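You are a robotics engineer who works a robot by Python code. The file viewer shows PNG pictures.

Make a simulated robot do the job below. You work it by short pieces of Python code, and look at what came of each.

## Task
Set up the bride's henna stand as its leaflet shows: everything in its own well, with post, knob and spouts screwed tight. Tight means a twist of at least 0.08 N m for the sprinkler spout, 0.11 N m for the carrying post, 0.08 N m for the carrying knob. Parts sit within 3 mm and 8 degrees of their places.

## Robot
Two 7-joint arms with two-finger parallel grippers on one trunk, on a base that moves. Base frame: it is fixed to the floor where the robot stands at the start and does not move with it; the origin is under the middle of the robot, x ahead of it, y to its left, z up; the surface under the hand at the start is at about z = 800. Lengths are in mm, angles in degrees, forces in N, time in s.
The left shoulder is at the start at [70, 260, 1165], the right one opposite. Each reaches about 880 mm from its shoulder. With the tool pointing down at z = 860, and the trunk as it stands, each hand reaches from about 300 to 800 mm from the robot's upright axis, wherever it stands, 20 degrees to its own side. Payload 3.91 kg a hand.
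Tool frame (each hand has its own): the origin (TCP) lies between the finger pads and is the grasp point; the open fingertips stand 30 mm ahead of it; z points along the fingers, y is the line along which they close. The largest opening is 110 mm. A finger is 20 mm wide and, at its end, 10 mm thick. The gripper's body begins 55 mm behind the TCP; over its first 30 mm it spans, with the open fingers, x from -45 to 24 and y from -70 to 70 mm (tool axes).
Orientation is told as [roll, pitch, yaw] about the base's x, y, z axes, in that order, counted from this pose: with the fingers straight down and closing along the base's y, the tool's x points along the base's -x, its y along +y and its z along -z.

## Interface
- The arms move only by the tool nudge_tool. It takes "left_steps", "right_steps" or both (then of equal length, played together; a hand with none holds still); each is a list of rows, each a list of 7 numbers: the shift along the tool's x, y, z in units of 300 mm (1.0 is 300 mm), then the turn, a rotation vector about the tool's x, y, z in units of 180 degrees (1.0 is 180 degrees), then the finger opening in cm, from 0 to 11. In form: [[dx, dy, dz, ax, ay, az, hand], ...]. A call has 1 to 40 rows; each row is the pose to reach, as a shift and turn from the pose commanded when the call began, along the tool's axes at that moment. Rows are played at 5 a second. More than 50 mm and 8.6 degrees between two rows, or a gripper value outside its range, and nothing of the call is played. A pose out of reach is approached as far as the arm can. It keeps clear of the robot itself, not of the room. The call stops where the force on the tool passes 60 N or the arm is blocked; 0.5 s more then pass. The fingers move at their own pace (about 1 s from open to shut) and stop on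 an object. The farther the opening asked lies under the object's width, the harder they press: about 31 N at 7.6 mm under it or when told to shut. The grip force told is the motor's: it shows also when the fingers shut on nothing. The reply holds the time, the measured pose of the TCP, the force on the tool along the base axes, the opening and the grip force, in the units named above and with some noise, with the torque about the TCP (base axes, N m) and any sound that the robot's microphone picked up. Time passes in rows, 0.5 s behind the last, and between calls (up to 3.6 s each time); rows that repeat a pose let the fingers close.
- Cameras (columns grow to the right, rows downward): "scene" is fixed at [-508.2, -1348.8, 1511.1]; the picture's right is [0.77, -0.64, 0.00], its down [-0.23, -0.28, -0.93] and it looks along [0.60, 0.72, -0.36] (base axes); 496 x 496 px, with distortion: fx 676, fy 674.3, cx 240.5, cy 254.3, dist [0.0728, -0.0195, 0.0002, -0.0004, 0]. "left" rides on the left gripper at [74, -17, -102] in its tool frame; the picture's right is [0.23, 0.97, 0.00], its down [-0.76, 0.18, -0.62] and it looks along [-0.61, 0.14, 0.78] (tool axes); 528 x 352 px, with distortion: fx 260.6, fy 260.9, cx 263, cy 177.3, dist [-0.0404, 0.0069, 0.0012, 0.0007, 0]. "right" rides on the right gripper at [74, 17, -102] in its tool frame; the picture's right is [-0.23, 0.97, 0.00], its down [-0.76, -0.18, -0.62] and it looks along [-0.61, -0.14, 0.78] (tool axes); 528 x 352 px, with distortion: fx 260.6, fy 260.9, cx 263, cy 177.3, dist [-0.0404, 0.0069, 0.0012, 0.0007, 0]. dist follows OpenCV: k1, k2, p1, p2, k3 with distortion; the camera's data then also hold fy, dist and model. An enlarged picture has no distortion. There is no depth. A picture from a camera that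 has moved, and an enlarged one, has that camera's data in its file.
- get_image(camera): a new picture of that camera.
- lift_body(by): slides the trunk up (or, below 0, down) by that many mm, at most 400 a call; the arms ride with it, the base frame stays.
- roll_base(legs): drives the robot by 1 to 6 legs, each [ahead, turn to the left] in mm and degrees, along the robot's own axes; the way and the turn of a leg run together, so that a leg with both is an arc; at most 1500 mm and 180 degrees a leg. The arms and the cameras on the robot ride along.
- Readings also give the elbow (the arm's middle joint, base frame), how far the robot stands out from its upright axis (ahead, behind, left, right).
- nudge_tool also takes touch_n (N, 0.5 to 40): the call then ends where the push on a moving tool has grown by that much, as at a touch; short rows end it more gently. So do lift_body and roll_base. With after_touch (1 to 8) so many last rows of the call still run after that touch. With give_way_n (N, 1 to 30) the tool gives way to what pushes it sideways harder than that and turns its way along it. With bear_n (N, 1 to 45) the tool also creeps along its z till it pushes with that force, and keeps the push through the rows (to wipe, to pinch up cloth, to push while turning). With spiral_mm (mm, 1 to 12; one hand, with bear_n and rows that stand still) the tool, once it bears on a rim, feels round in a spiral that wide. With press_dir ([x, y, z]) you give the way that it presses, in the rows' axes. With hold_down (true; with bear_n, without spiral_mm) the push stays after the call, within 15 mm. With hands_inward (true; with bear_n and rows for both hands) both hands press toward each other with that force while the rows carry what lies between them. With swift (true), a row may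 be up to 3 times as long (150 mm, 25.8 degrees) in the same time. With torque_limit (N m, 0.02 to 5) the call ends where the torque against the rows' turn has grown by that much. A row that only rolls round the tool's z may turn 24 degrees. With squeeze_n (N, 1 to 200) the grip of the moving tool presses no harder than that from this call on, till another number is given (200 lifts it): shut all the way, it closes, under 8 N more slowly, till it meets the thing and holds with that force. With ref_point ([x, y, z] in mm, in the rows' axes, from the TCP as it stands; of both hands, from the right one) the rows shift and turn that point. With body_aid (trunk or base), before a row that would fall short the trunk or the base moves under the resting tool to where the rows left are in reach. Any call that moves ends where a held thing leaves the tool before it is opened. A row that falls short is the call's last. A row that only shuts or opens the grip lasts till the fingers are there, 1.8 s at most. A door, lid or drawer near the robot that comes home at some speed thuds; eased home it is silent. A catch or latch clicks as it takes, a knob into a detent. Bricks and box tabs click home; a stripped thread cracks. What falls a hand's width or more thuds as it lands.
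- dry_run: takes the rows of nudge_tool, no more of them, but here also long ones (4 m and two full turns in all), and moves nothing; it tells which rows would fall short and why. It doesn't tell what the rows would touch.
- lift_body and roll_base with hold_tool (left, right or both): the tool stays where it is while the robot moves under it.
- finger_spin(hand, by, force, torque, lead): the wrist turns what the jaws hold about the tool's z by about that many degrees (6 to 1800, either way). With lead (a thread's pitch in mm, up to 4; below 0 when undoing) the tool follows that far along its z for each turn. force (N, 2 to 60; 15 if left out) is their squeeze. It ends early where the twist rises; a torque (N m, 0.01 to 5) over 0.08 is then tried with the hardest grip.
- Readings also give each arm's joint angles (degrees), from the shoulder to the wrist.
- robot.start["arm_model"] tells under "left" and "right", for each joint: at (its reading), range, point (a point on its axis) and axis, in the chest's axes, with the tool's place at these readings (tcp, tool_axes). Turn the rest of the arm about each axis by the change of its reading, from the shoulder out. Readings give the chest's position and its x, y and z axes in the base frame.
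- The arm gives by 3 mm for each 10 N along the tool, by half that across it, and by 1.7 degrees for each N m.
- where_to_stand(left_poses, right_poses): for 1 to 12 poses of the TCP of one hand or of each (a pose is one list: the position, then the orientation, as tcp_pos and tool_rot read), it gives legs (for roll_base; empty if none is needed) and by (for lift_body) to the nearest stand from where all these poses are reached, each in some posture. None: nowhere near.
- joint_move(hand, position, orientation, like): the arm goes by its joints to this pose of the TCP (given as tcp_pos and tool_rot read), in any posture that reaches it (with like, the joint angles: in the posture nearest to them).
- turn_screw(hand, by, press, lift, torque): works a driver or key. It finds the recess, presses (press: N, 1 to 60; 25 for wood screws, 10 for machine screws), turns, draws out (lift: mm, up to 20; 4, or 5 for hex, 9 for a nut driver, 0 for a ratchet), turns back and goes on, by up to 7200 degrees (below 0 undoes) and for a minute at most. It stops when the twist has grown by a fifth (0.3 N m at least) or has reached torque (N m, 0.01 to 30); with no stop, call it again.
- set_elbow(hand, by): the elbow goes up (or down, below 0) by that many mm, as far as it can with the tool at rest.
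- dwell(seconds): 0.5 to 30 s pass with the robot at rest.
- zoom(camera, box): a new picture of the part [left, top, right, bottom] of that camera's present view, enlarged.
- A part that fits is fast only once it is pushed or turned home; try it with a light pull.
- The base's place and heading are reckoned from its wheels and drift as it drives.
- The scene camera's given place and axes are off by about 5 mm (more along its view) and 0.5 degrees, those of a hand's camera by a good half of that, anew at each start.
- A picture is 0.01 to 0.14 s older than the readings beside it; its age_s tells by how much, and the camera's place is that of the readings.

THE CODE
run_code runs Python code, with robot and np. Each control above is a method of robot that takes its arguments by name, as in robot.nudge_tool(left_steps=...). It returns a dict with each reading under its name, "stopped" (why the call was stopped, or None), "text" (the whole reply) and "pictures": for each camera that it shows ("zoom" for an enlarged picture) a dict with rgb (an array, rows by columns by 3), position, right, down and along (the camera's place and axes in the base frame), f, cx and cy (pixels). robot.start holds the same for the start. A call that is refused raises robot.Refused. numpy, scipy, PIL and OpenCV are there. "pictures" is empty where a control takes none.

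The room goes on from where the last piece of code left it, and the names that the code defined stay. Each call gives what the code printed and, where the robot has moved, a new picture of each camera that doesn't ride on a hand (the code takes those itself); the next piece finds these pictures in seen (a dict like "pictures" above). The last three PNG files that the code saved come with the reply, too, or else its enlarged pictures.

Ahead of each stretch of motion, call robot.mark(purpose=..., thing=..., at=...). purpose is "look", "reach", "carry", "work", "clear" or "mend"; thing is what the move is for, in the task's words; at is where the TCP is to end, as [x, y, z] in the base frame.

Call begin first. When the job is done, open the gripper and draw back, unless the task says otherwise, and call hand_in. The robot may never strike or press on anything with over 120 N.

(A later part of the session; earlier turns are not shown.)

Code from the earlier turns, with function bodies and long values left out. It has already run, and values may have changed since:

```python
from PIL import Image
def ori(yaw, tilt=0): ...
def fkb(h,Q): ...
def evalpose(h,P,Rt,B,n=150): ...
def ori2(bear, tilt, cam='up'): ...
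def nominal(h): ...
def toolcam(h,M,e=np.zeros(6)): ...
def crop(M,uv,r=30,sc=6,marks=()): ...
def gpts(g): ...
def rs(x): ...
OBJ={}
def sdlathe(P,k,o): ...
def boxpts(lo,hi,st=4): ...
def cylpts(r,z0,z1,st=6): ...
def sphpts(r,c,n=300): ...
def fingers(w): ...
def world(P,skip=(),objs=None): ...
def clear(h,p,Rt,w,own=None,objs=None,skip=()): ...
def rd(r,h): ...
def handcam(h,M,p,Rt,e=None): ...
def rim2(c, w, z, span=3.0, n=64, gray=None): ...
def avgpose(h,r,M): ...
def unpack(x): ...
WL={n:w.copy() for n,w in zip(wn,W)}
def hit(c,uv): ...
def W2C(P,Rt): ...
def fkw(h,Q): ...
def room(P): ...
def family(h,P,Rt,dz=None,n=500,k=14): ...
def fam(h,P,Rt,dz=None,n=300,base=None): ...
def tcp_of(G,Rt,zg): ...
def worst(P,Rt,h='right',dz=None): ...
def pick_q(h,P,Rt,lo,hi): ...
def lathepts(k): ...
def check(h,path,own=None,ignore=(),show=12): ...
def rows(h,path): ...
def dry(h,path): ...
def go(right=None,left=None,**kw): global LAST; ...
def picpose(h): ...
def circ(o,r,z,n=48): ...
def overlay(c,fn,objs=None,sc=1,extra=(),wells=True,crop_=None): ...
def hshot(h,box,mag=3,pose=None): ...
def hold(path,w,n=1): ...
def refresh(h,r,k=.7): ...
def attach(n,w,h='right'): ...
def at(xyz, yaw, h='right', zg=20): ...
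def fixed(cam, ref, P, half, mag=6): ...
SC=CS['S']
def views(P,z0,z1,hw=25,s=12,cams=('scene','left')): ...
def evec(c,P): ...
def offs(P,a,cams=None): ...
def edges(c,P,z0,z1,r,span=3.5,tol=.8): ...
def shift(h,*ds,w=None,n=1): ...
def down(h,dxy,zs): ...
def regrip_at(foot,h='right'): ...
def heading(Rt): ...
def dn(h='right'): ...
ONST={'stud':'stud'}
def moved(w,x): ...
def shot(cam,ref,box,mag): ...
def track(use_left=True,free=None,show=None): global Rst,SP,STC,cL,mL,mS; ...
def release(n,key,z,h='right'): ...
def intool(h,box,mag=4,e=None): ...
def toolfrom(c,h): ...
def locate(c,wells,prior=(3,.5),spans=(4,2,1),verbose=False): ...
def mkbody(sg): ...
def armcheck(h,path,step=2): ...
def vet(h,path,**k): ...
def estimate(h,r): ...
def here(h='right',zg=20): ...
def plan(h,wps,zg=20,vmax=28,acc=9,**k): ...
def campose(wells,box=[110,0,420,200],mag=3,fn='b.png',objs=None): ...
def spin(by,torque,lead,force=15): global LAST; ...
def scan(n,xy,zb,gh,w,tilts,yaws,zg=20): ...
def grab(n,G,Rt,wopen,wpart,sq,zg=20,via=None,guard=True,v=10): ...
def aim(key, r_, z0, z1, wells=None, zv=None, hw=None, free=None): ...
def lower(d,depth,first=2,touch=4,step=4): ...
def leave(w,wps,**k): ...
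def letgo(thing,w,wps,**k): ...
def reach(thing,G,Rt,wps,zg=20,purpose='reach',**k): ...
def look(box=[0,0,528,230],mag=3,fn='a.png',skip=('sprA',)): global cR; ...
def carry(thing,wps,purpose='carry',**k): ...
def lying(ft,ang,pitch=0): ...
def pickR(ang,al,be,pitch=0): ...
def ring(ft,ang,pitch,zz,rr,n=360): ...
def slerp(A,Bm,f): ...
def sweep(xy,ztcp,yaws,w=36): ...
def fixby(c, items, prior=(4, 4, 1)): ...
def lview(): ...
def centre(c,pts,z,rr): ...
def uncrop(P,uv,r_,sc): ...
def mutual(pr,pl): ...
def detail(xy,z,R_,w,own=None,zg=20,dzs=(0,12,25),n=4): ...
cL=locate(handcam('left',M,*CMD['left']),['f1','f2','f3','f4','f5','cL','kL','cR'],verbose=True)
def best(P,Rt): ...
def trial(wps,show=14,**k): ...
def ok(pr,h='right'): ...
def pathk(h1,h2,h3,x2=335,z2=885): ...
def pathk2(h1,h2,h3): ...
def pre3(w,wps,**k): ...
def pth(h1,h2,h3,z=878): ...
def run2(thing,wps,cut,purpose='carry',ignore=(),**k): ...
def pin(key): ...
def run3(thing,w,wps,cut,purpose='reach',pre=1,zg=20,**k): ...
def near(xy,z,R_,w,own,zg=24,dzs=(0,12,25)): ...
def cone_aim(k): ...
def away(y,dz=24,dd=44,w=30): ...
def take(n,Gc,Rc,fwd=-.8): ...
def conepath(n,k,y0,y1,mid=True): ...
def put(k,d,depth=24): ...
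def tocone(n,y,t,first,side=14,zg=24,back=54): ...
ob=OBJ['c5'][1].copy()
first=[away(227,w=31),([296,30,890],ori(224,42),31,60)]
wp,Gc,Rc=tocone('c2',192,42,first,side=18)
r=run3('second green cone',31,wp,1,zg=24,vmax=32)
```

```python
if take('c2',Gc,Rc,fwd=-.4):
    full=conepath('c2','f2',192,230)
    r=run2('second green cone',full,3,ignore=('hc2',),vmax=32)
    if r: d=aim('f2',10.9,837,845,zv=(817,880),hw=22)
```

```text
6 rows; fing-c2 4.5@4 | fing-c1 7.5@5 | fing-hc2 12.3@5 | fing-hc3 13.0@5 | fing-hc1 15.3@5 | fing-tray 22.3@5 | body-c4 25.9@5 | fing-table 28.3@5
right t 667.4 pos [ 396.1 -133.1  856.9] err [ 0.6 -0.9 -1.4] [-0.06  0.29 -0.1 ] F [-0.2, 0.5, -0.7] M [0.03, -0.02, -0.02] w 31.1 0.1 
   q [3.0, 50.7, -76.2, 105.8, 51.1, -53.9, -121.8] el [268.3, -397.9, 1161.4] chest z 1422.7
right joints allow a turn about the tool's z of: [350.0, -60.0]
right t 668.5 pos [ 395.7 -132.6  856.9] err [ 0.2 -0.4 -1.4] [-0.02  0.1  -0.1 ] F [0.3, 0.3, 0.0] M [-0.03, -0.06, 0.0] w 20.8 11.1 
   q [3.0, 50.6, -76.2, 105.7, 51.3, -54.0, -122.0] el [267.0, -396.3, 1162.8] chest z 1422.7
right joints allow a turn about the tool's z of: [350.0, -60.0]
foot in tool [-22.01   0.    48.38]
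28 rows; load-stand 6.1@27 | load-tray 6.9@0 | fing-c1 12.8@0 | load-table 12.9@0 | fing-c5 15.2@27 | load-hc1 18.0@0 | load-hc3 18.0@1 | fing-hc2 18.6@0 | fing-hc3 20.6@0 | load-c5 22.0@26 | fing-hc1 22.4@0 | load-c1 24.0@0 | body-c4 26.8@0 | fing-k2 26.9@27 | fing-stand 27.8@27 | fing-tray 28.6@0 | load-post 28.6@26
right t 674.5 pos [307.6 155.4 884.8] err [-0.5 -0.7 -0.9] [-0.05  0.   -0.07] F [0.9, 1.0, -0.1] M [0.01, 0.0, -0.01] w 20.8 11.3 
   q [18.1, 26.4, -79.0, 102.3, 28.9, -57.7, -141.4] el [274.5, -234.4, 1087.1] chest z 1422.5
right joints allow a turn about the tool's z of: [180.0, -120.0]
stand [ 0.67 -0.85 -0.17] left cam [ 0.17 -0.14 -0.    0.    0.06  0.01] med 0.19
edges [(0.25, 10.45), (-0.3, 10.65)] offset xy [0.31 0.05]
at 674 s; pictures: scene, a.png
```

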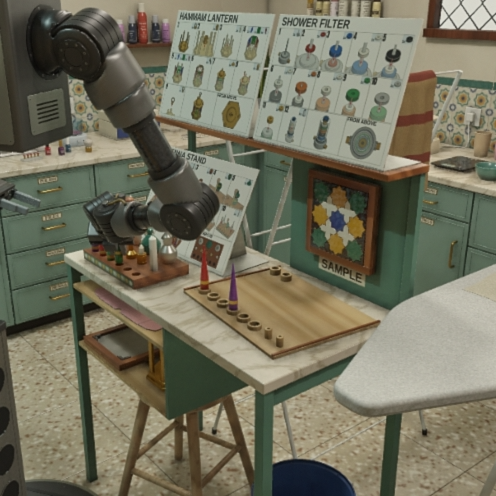

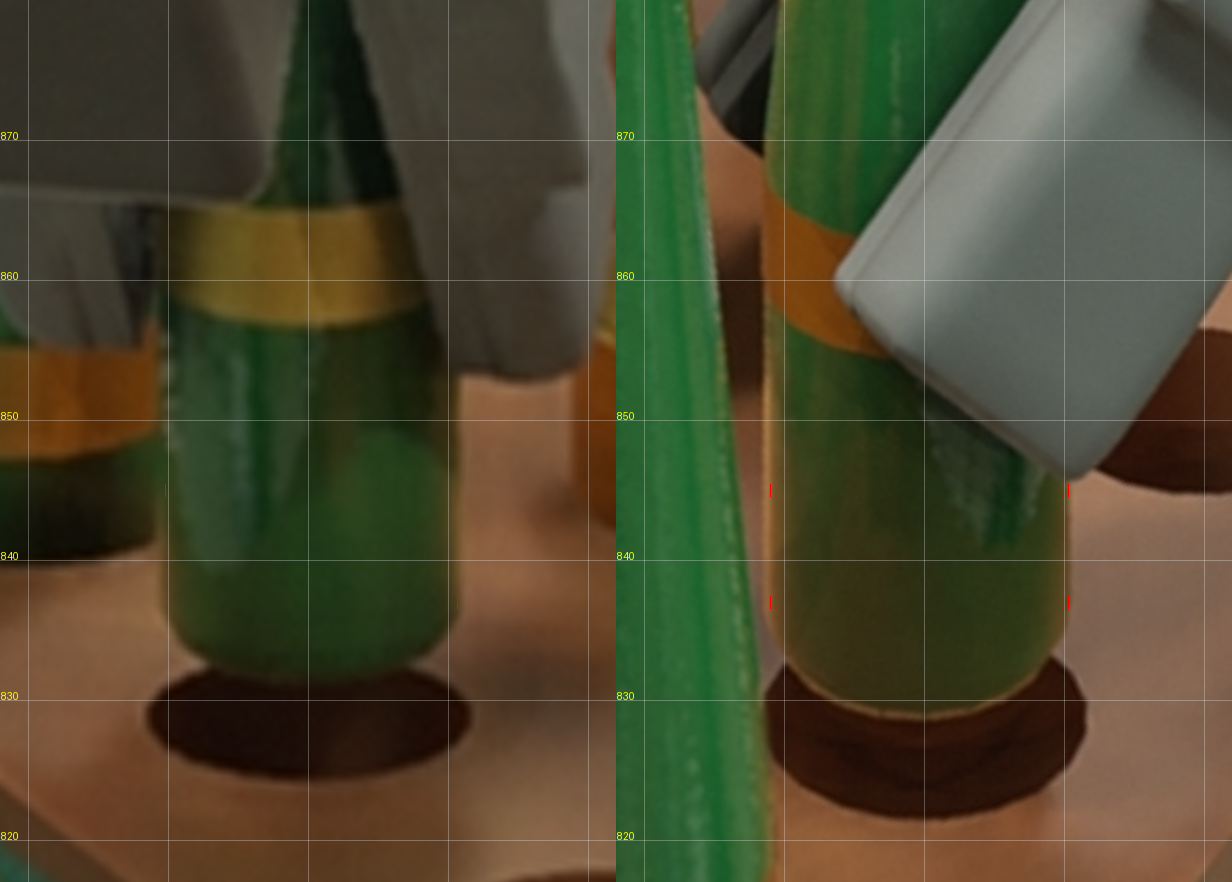

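```python
d=offs(WL['f2'],[.2,-.45]); print(d); r=put('f2',d+[0,.2])
print(' '.join(f'{y}:'+near(OBJ['c1'][1],840.5,ori(y,42),31,'c1') for y in (195,205,215,225)))
```

```text
[0.37 0.26]
right t 677.1 pos [307.1 155.3 860.9] err [-0.4 -0.8  2.7] [ 0.01  0.02 -0.05] F [0.4, 0.4, 1.6] M [0.02, -0.04, 0.01] w 20.8 10.9 
   q [17.4, 25.3, -79.2, 97.6, 27.7, -53.9, -139.6] el [268.5, -233.0, 1086.9] chest z 1422.5
right joints allow a turn about the tool's z of: [180.0, -110.0]
stopped in row 9 (right hand): the force on the tool changed by as much as was asked; the commanded pose now lies on the row's line, as far along as the tool got
went down about 24.1 of 24
[317.81 168.25 810.38]
195:3fc2 205:-1fc2 215:-6fc2 225:-7fc2
at 677 s; pictures: scene, a.png
```

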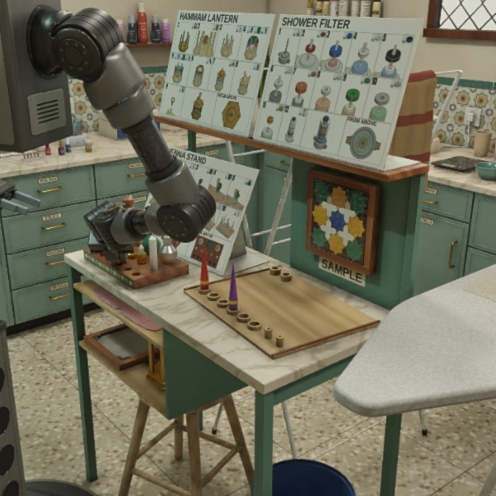

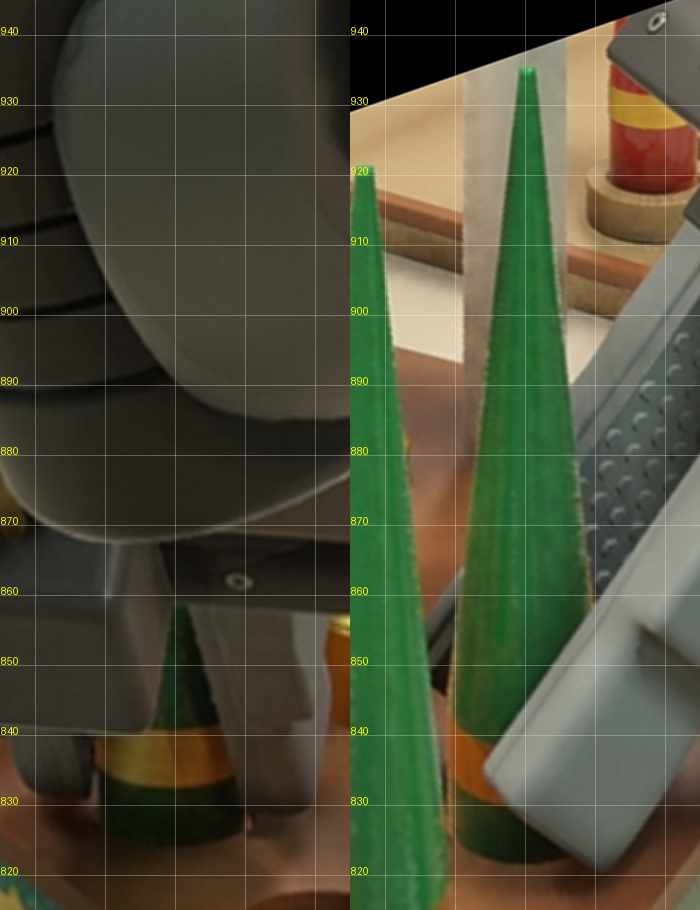

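```python
release('c2','f2',811)
for y in (200,208,216): print(y,detail(OBJ['c1'][1],840.5,ori(y,42),31,'c1',zg=24))
first=[away(230,w=31),([298,25,888],ori(225,42),31,50)]
wp,Gc,Rc=tocone('c1',207,42,first,side=22)
pr=pre3(31,wp+[(Gc,Rc,31,0,12)],zg=24,vmax=30)
r=run3('second red cone',31,wp,1,zg=24,vmax=30)
if r: look([110,0,420,210],4,'a.png',skip=()); im,cs=views(WL['f2'],815,945,25,7); Image.fromarray(im).save('b.png')
```

```text
200 f-hc1 12 f-hc2 14 f-tray 22 f-table 28
208 f-hc1 12 f-hc2 15 f-tray 22 f-table 28
216 f-hc1 12 f-hc2 17 f-tray 22 f-table 28
24 rows; fing-stand 3.1@0 | fing-c2 4.0@1 | fing-c1 4.5@22 | fing-c5 12.0@0 | fing-hc1 12.3@23 | fing-hc2 15.1@23 | fing-k2 21.2@0 | fing-tray 22.3@23 | fing-post 22.7@0 | fing-st2 28.2@0 | fing-table 28.3@23 | body-cd1 31.6@0 | body-c1 31.7@23 | body-c2 31.7@0 | fing-stud 34.0@0
arm (joint margin/room): 0:47/118 4:37/116 8:22/141 12:25/146 16:27/127 20:34/120 23:39/114
OK
19 rows; fing-stand 3.1@0 | fing-c2 4.0@1 | fing-c5 12.0@0 | fing-k2 21.2@0 | fing-c1 22.2@17 | fing-post 22.7@0 | fing-st2 28.2@0
right t 681.5 pos [ 370.6 -107.7  897.4] err [-0.1 -0.8 -1.1] [0.27 0.13 0.07] F [-0.4, 0.7, 0.2] M [0.03, -0.01, 0.0] w 30.7 0.1 
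   q [5.6, 56.2, -81.9, 115.9, 49.8, -49.5, -130.5] el [284.2, -414.1, 1187.7] chest z 1422.6
right joints allow a turn about the tool's z of: [340.0, -40.0]
at 682 s; pictures: scene, a.png, b.png
```

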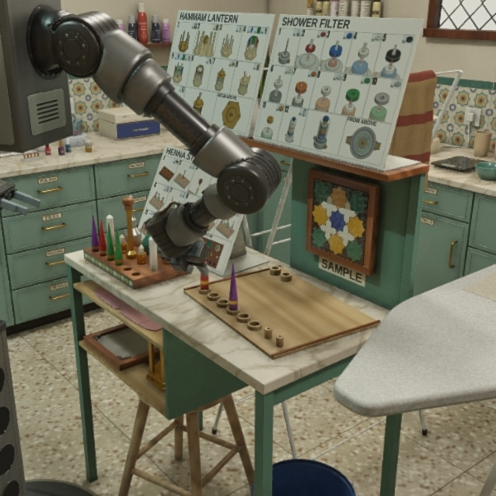

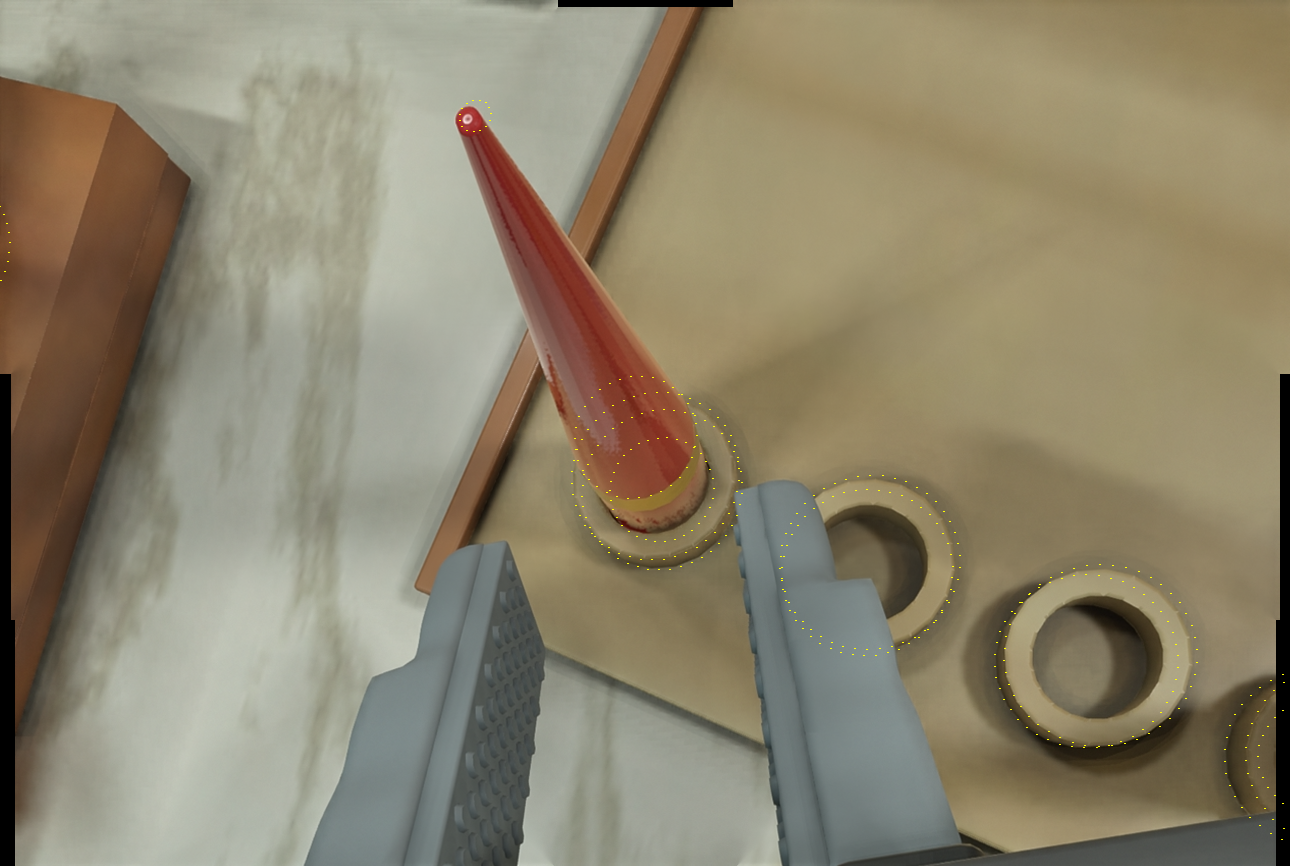

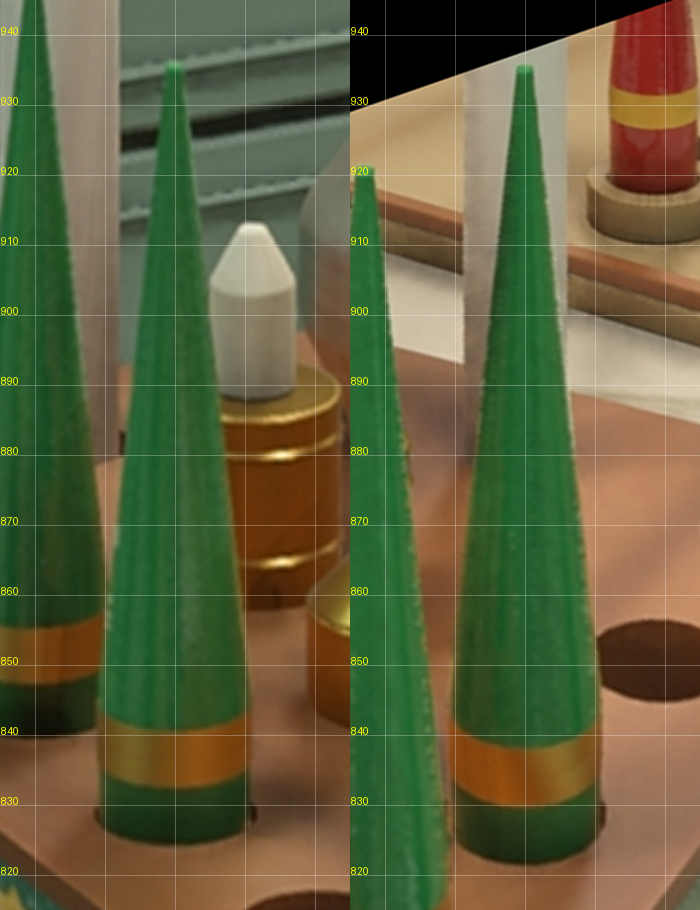

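```python
if take('c1',Gc,Rc,fwd=-.3):
    full=conepath('c1','f1',207,226)
    r=run2('second red cone',full,3,ignore=('hc1',),vmax=30)
    if r: d=aim('f1',10.9,837,845,zv=(817,880),hw=22)
```

```text
6 rows; fing-c1 4.5@4 | fing-hc1 12.3@5 | fing-hc2 14.9@5 | fing-tray 22.3@5 | fing-table 28.3@5
right t 684.1 pos [403.1 -92.1 856.7] err [ 0.4 -1.5 -1.6] [ 0.11 -0.06 -0.13] F [-0.3, -0.1, 0.1] M [0.0, -0.01, -0.03] w 30.7 0.0 
   q [9.7, 52.7, -80.2, 105.1, 37.7, -47.0, -119.7] el [295.7, -391.8, 1172.3] chest z 1422.6
right joints allow a turn about the tool's z of: [350.0, -60.0]
right t 685.2 pos [402.8 -92.3 856.7] err [ 0.1 -1.7 -1.6] [ 0.18 -0.02 -0.07] F [0.5, -0.7, 0.0] M [0.01, 0.0, 0.03] w 20.7 10.8 
   q [9.7, 52.8, -80.2, 105.1, 37.7, -46.9, -119.6] el [295.7, -391.8, 1172.3] chest z 1422.6
right joints allow a turn about the tool's z of: [350.0, -60.0]
foot in tool [-22.22   0.    48.17]
20 rows; load-stand 6.1@19 | load-tray 6.8@0 | load-table 12.8@0 | fing-c2 14.0@19 | load-hc2 18.0@1 | fing-hc1 18.5@0 | fing-hc2 21.8@0 | load-c2 22.0@18 | fing-k2 25.5@19 | fing-stand 27.8@19 | fing-tray 28.5@0 | fing-st2 28.5@19 | load-k2 29.8@18
right t 689.6 pos [307.6 110.4 885.9] err [ 0.7 -2.6  0.2] [ 0.19  0.12 -0.2 ] F [-0.3, 0.0, -1.0] M [0.0, -0.03, 0.01] w 20.7 11.0 
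   q [15.2, 30.4, -81.5, 106.3, 39.6, -57.1, -145.4] el [266.7, -266.2, 1094.8] chest z 1422.6
right joints allow a turn about the tool's z of: [230.0, -90.0]
stand [ 0.64 -0.88 -0.15] left cam [-0.01 -0.17  0.   -0.   -0.    0.02] med 0.28
edges [(2.3, 10.5), (-0.35, 10.9)] offset xy [ 1.42 -2.19]
at 690 s; pictures: scene, a.png
```

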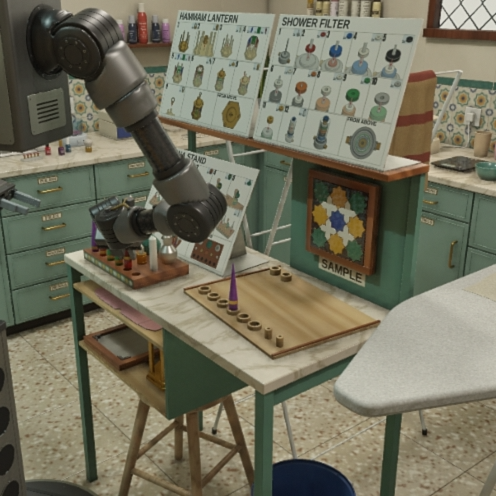

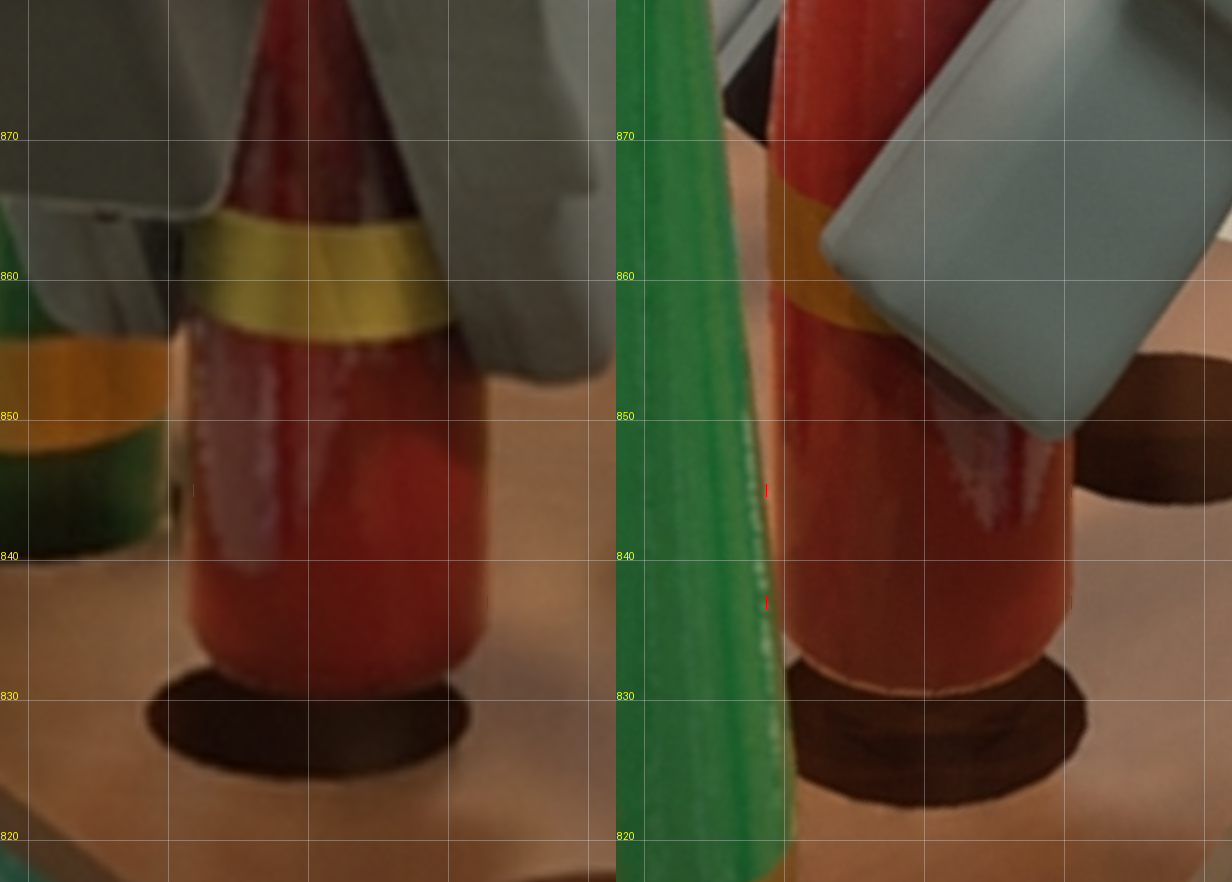

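```python
d=offs(WL['f1'],[2.15,-.25]); print(d); r=put('f1',d)
```

```text
[ 1.28 -2.13]
right t 692.1 pos [305.5 112.7 861.4] err [-0.8 -1.8  2.6] [ 0.12  0.11 -0.08] F [0.1, -0.7, 0.4] M [0.01, -0.03, 0.0] w 20.7 11.3 
   q [14.6, 28.9, -81.4, 101.4, 37.3, -53.8, -142.5] el [265.6, -260.7, 1091.4] chest z 1422.6
right joints allow a turn about the tool's z of: [220.0, -90.0]
stopped in row 9 (right hand): the force on the tool changed by as much as was asked; the commanded pose now lies on the row's line, as far along as the tool got
went down about 24.4 of 24
[317.22 125.91 810.72]
at 692 s; pictures: scene, a.png
```

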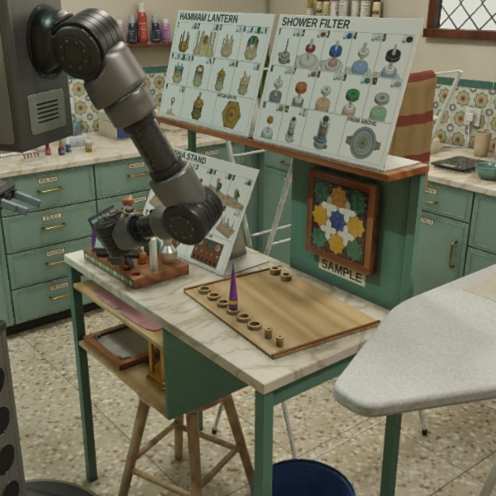

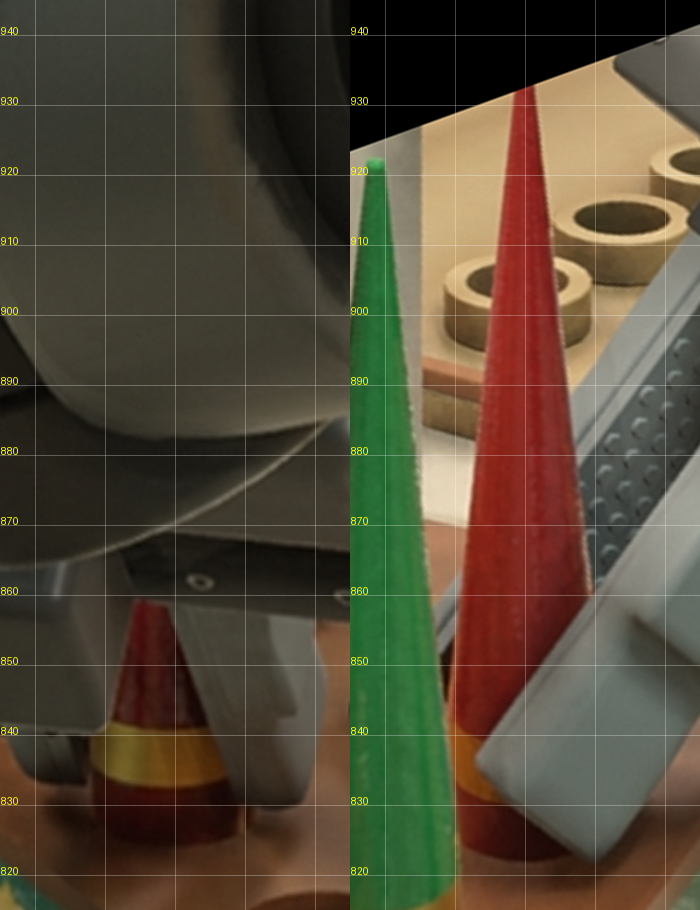

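```python
release('c1','f1',811)
first=[away(226,w=31),([305,-40,888],ori(225,42),31,60)]
wp,Gc,Rc=tocone('c4',216,42,first,side=18)
pr=pre3(31,wp+[(Gc,Rc,31,0,12)],zg=24,vmax=32)
r=run3('second purple cone',31,wp,1,zg=24,vmax=32)
if r: look([110,0,420,210],4,'a.png',skip=()); im,cs=views(WL['f1'],815,945,25,7); Image.fromarray(im).save('b.png')
```

```text
25 rows; fing-c1 2.9@1 | fing-stand 3.5@0 | fing-c4 4.5@23 | fing-c2 8.8@0 | fing-hc4 12.3@24 | fing-hc5 17.4@24 | fing-k2 20.7@0 | fing-hc3 21.9@24 | fing-tray 22.3@24 | body-cd1 28.3@0 | fing-table 28.3@24 | fing-st2 29.6@0 | body-c1 30.6@0 | body-c4 31.7@24 | fing-cd1 33.1@0
arm (joint margin/room): 0:43/116 4:28/131 8:23/153 12:24/202 16:19/197 20:32/179 24:41/151
OK
20 rows; fing-c1 2.9@1 | fing-stand 3.5@0 | fing-c2 8.8@0 | fing-k2 20.7@0 | fing-c4 22.0@18 | body-cd1 28.3@0 | fing-st2 29.6@0
right t 696.9 pos [ 358.7 -251.8  897.7] err [ 0.7 -1.1 -0.8] [-0.06  0.08  0.1 ] F [0.4, -1.0, 0.2] M [-0.01, 0.0, 0.04] w 30.7 0.0 
   q [-2.0, 73.4, -89.0, 110.4, 48.3, -24.0, -119.2] el [288.0, -479.2, 1285.3] chest z 1423.1
right joints allow a turn about the tool's z of: [290.0, -50.0]
at 697 s; pictures: scene, a.png, b.png
```

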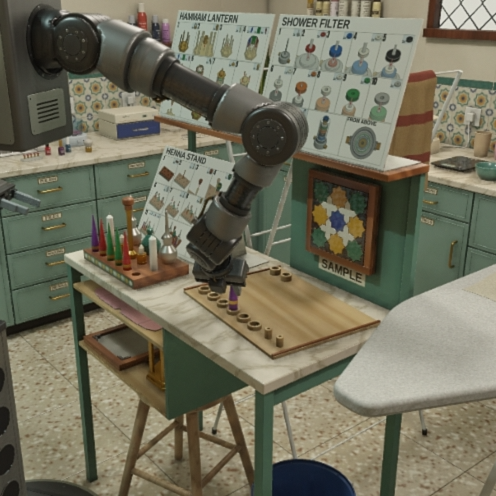

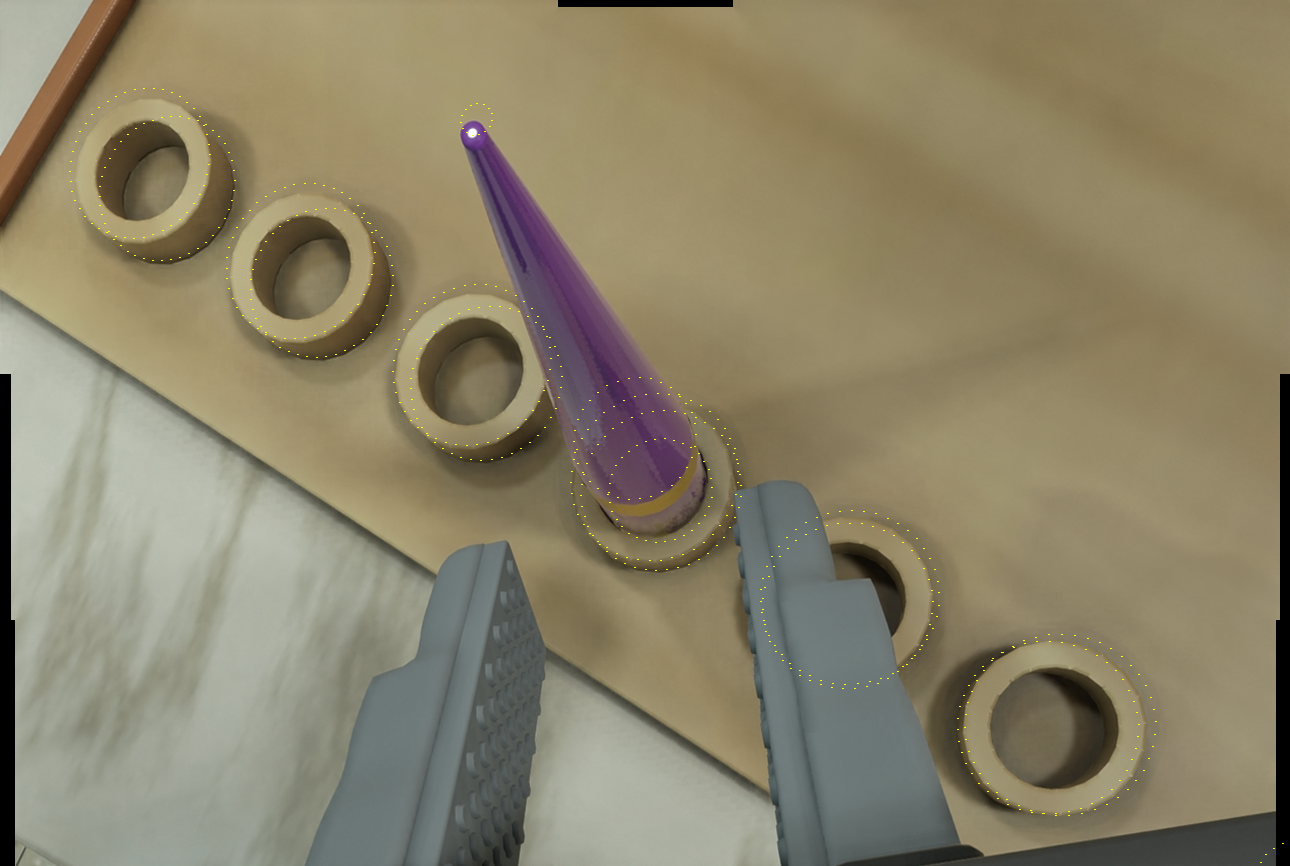

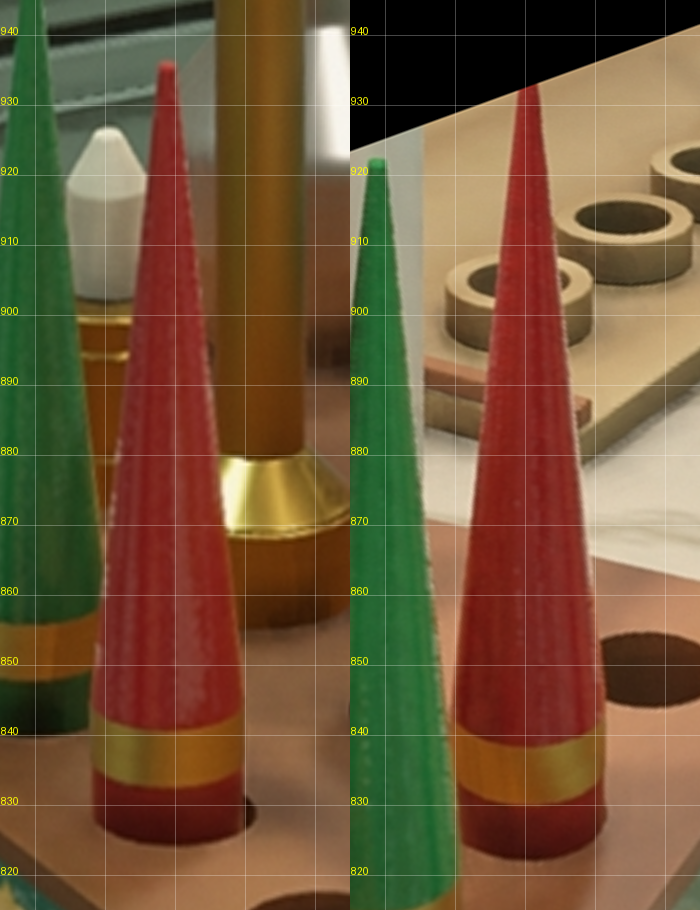

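```python
if take('c4',Gc,Rc,fwd=-.5):
    full=conepath('c4','f0',216,229)
    r=run2('second purple cone',full,3,ignore=('hc4',),vmax=32)
    if r:
        im,cs=views(WL['f0'],817,880,22,14); Image.fromarray(im).save('a.png'); print([edges(c,WL['f0'],837,845,10.9) for c in cs])
```

```text
6 rows; fing-c4 4.5@4 | fing-hc4 12.3@5 | fing-hc5 17.1@5 | fing-hc3 22.2@5 | fing-tray 22.3@5 | fing-table 28.3@5
right t 699.4 pos [ 385.1 -231.3  859.5] err [-1.7 -1.6  1.2] [ 0.12 -0.04 -0.03] F [0.2, -0.5, -0.6] M [0.0, -0.02, 0.03] w 30.7 0.0 
   q [2.1, 68.1, -86.7, 102.0, 40.9, -23.8, -114.6] el [291.7, -461.8, 1252.3] chest z 1423.1
right joints allow a turn about the tool's z of: [290.0, -60.0]
right t 700.6 pos [ 385.4 -231.2  859.3] err [-1.4 -1.5  1. ] [ 0.12 -0.04 -0.03] F [-0.1, -0.4, 0.7] M [-0.03, -0.01, 0.02] w 20.9 12.3 
   q [2.2, 68.1, -86.7, 101.9, 40.8, -23.8, -114.5] el [291.7, -461.8, 1252.3] chest z 1423.1
right joints allow a turn about the tool's z of: [290.0, -60.0]
foot in tool [-22.54   0.    49.49]
22 rows; load-stand 6.1@21 | load-tray 6.8@0 | load-table 12.8@0 | fing-c1 15.4@21 | load-hc5 17.9@1 | load-hc3 18.3@0 | fing-cd1 19.6@20 | fing-hc4 19.7@0 | load-c1 22.0@20 | fing-hc5 23.8@0 | fing-hc3 28.8@0 | fing-stand 28.9@21 | fing-tray 29.7@0
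right t 705.5 pos [306.9  66.6 886.8] err [ 0.3 -1.3 -0.1] [ 0.03  0.06 -0.13] F [-0.3, 0.0, -1.0] M [0.0, 0.0, 0.02] w 20.9 11.7 
   q [14.4, 37.8, -83.8, 110.9, 37.6, -53.5, -143.2] el [281.6, -308.2, 1114.6] chest z 1423.0
right joints allow a turn about the tool's z of: [330.0, -60.0]
[(np.float64(0.8), np.float64(10.6)), (np.float64(0.4), np.float64(10.1))]
at 706 s; pictures: scene, a.png
```

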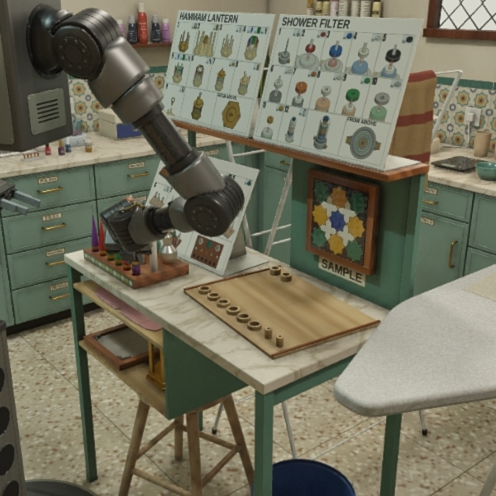

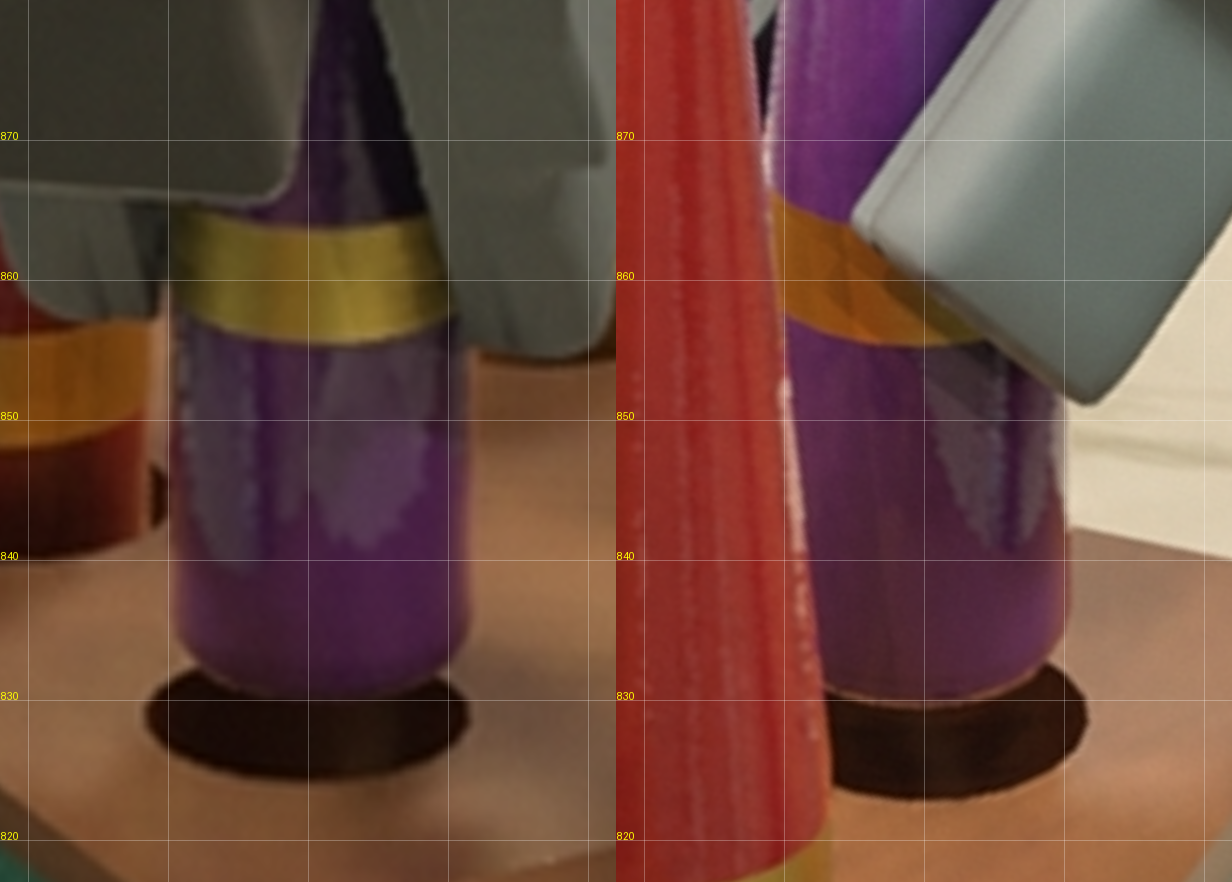

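```python
d=offs(WL['f0'],[1.0,-.36]); print(d); r=put('f0',d*[.9,.7],23)
```

```text
[ 0.71 -0.77]
right t 707.9 pos [305.3  66.5 863.5] err [-1.2 -1.8  2.8] [0.11 0.12 0.02] F [0.5, 0.7, 0.3] M [0.04, 0.03, 0.0] w 20.9 12.2 
   q [13.8, 36.4, -83.9, 106.2, 36.0, -50.3, -140.8] el [277.8, -302.6, 1110.8] chest z 1423.0
right joints allow a turn about the tool's z of: [310.0, -70.0]
stopped in row 9 (right hand): the force on the tool changed by as much as was asked; the commanded pose now lies on the row's line, as far along as the tool got
went down about 23.1 of 23
[317.29  80.64 811.75]
at 708 s; pictures: scene, a.png
```

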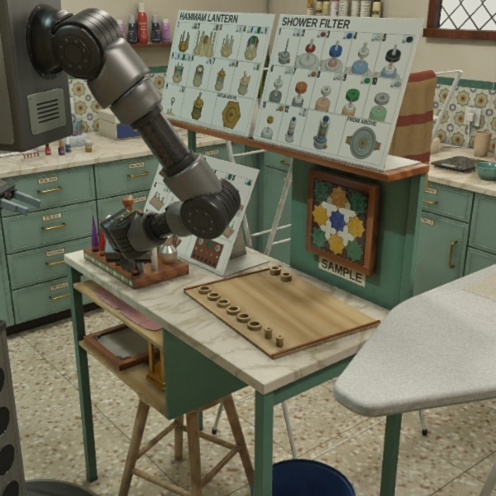

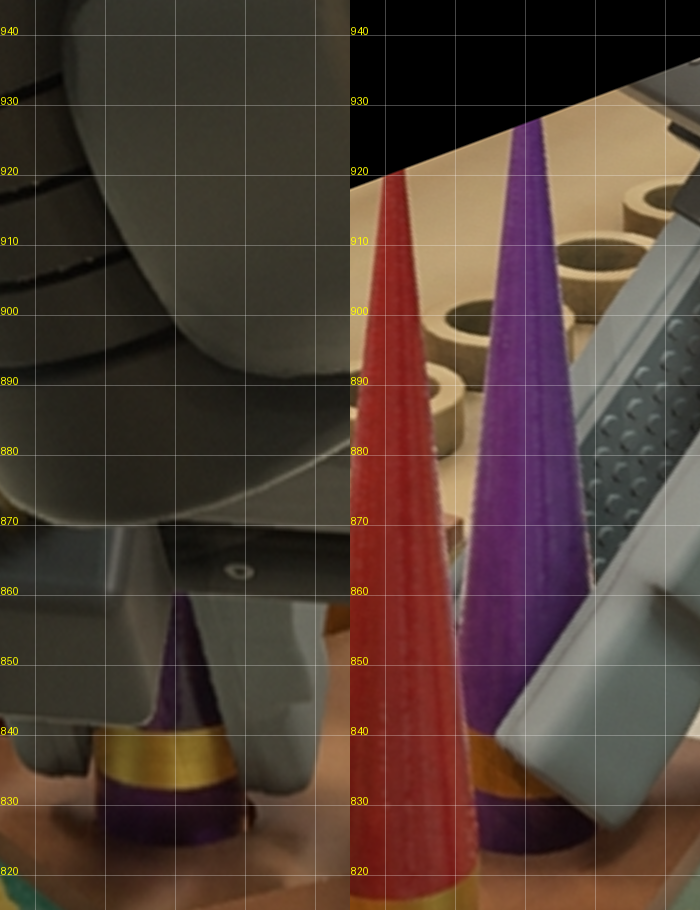

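```python
release('c4','f0',811)
wp=[away(229,w=31),([305,-60,895],ori(226,42),40,60),([350,-330,950],ori(212,38),70,0)]
r=run3('henna stand',31,wp,1,purpose='clear',zg=24,vmax=32)
mS=shot('scene',SC,[72,145,265,300],6); Image.fromarray(mS['rgb']).resize((int(mS['rgb'].shape[1]*1.3),int(mS['rgb'].shape[0]*1.3)),Image.LANCZOS).save('a.png')
mS2=shot('scene',SC,[80,185,195,297],6); overlay(mS2,'b.png',objs=[n for n in ONST if n!='stud'],sc=2,wells=False)
mL=shot('left',cL,[150,0,380,135],5); overlay(mL,'c.png',objs=[n for n in ONST if n!='stud'],wells=False)
```

```text
20 rows; fing-c4 4.3@0 | fing-stand 5.7@0 | fing-c1 11.5@0 | fing-cd1 16.2@0
right t 712.9 pos [ 335.9 -338.1  969.4] err [-1.6 -0.3  0.5] [-0.01 -0.13 -0.26] F [0.0, 0.3, 0.0] M [0.0, -0.01, -0.04] w 70.5 0.1 
   q [-10.6, 87.7, -92.6, 119.1, 56.0, -19.6, -114.6] el [297.7, -505.1, 1379.1] chest z 1423.9
right joints allow a turn about the tool's z of: [280.0, -50.0]
at 713 s; pictures: scene, a.png, b.png, c.png
```

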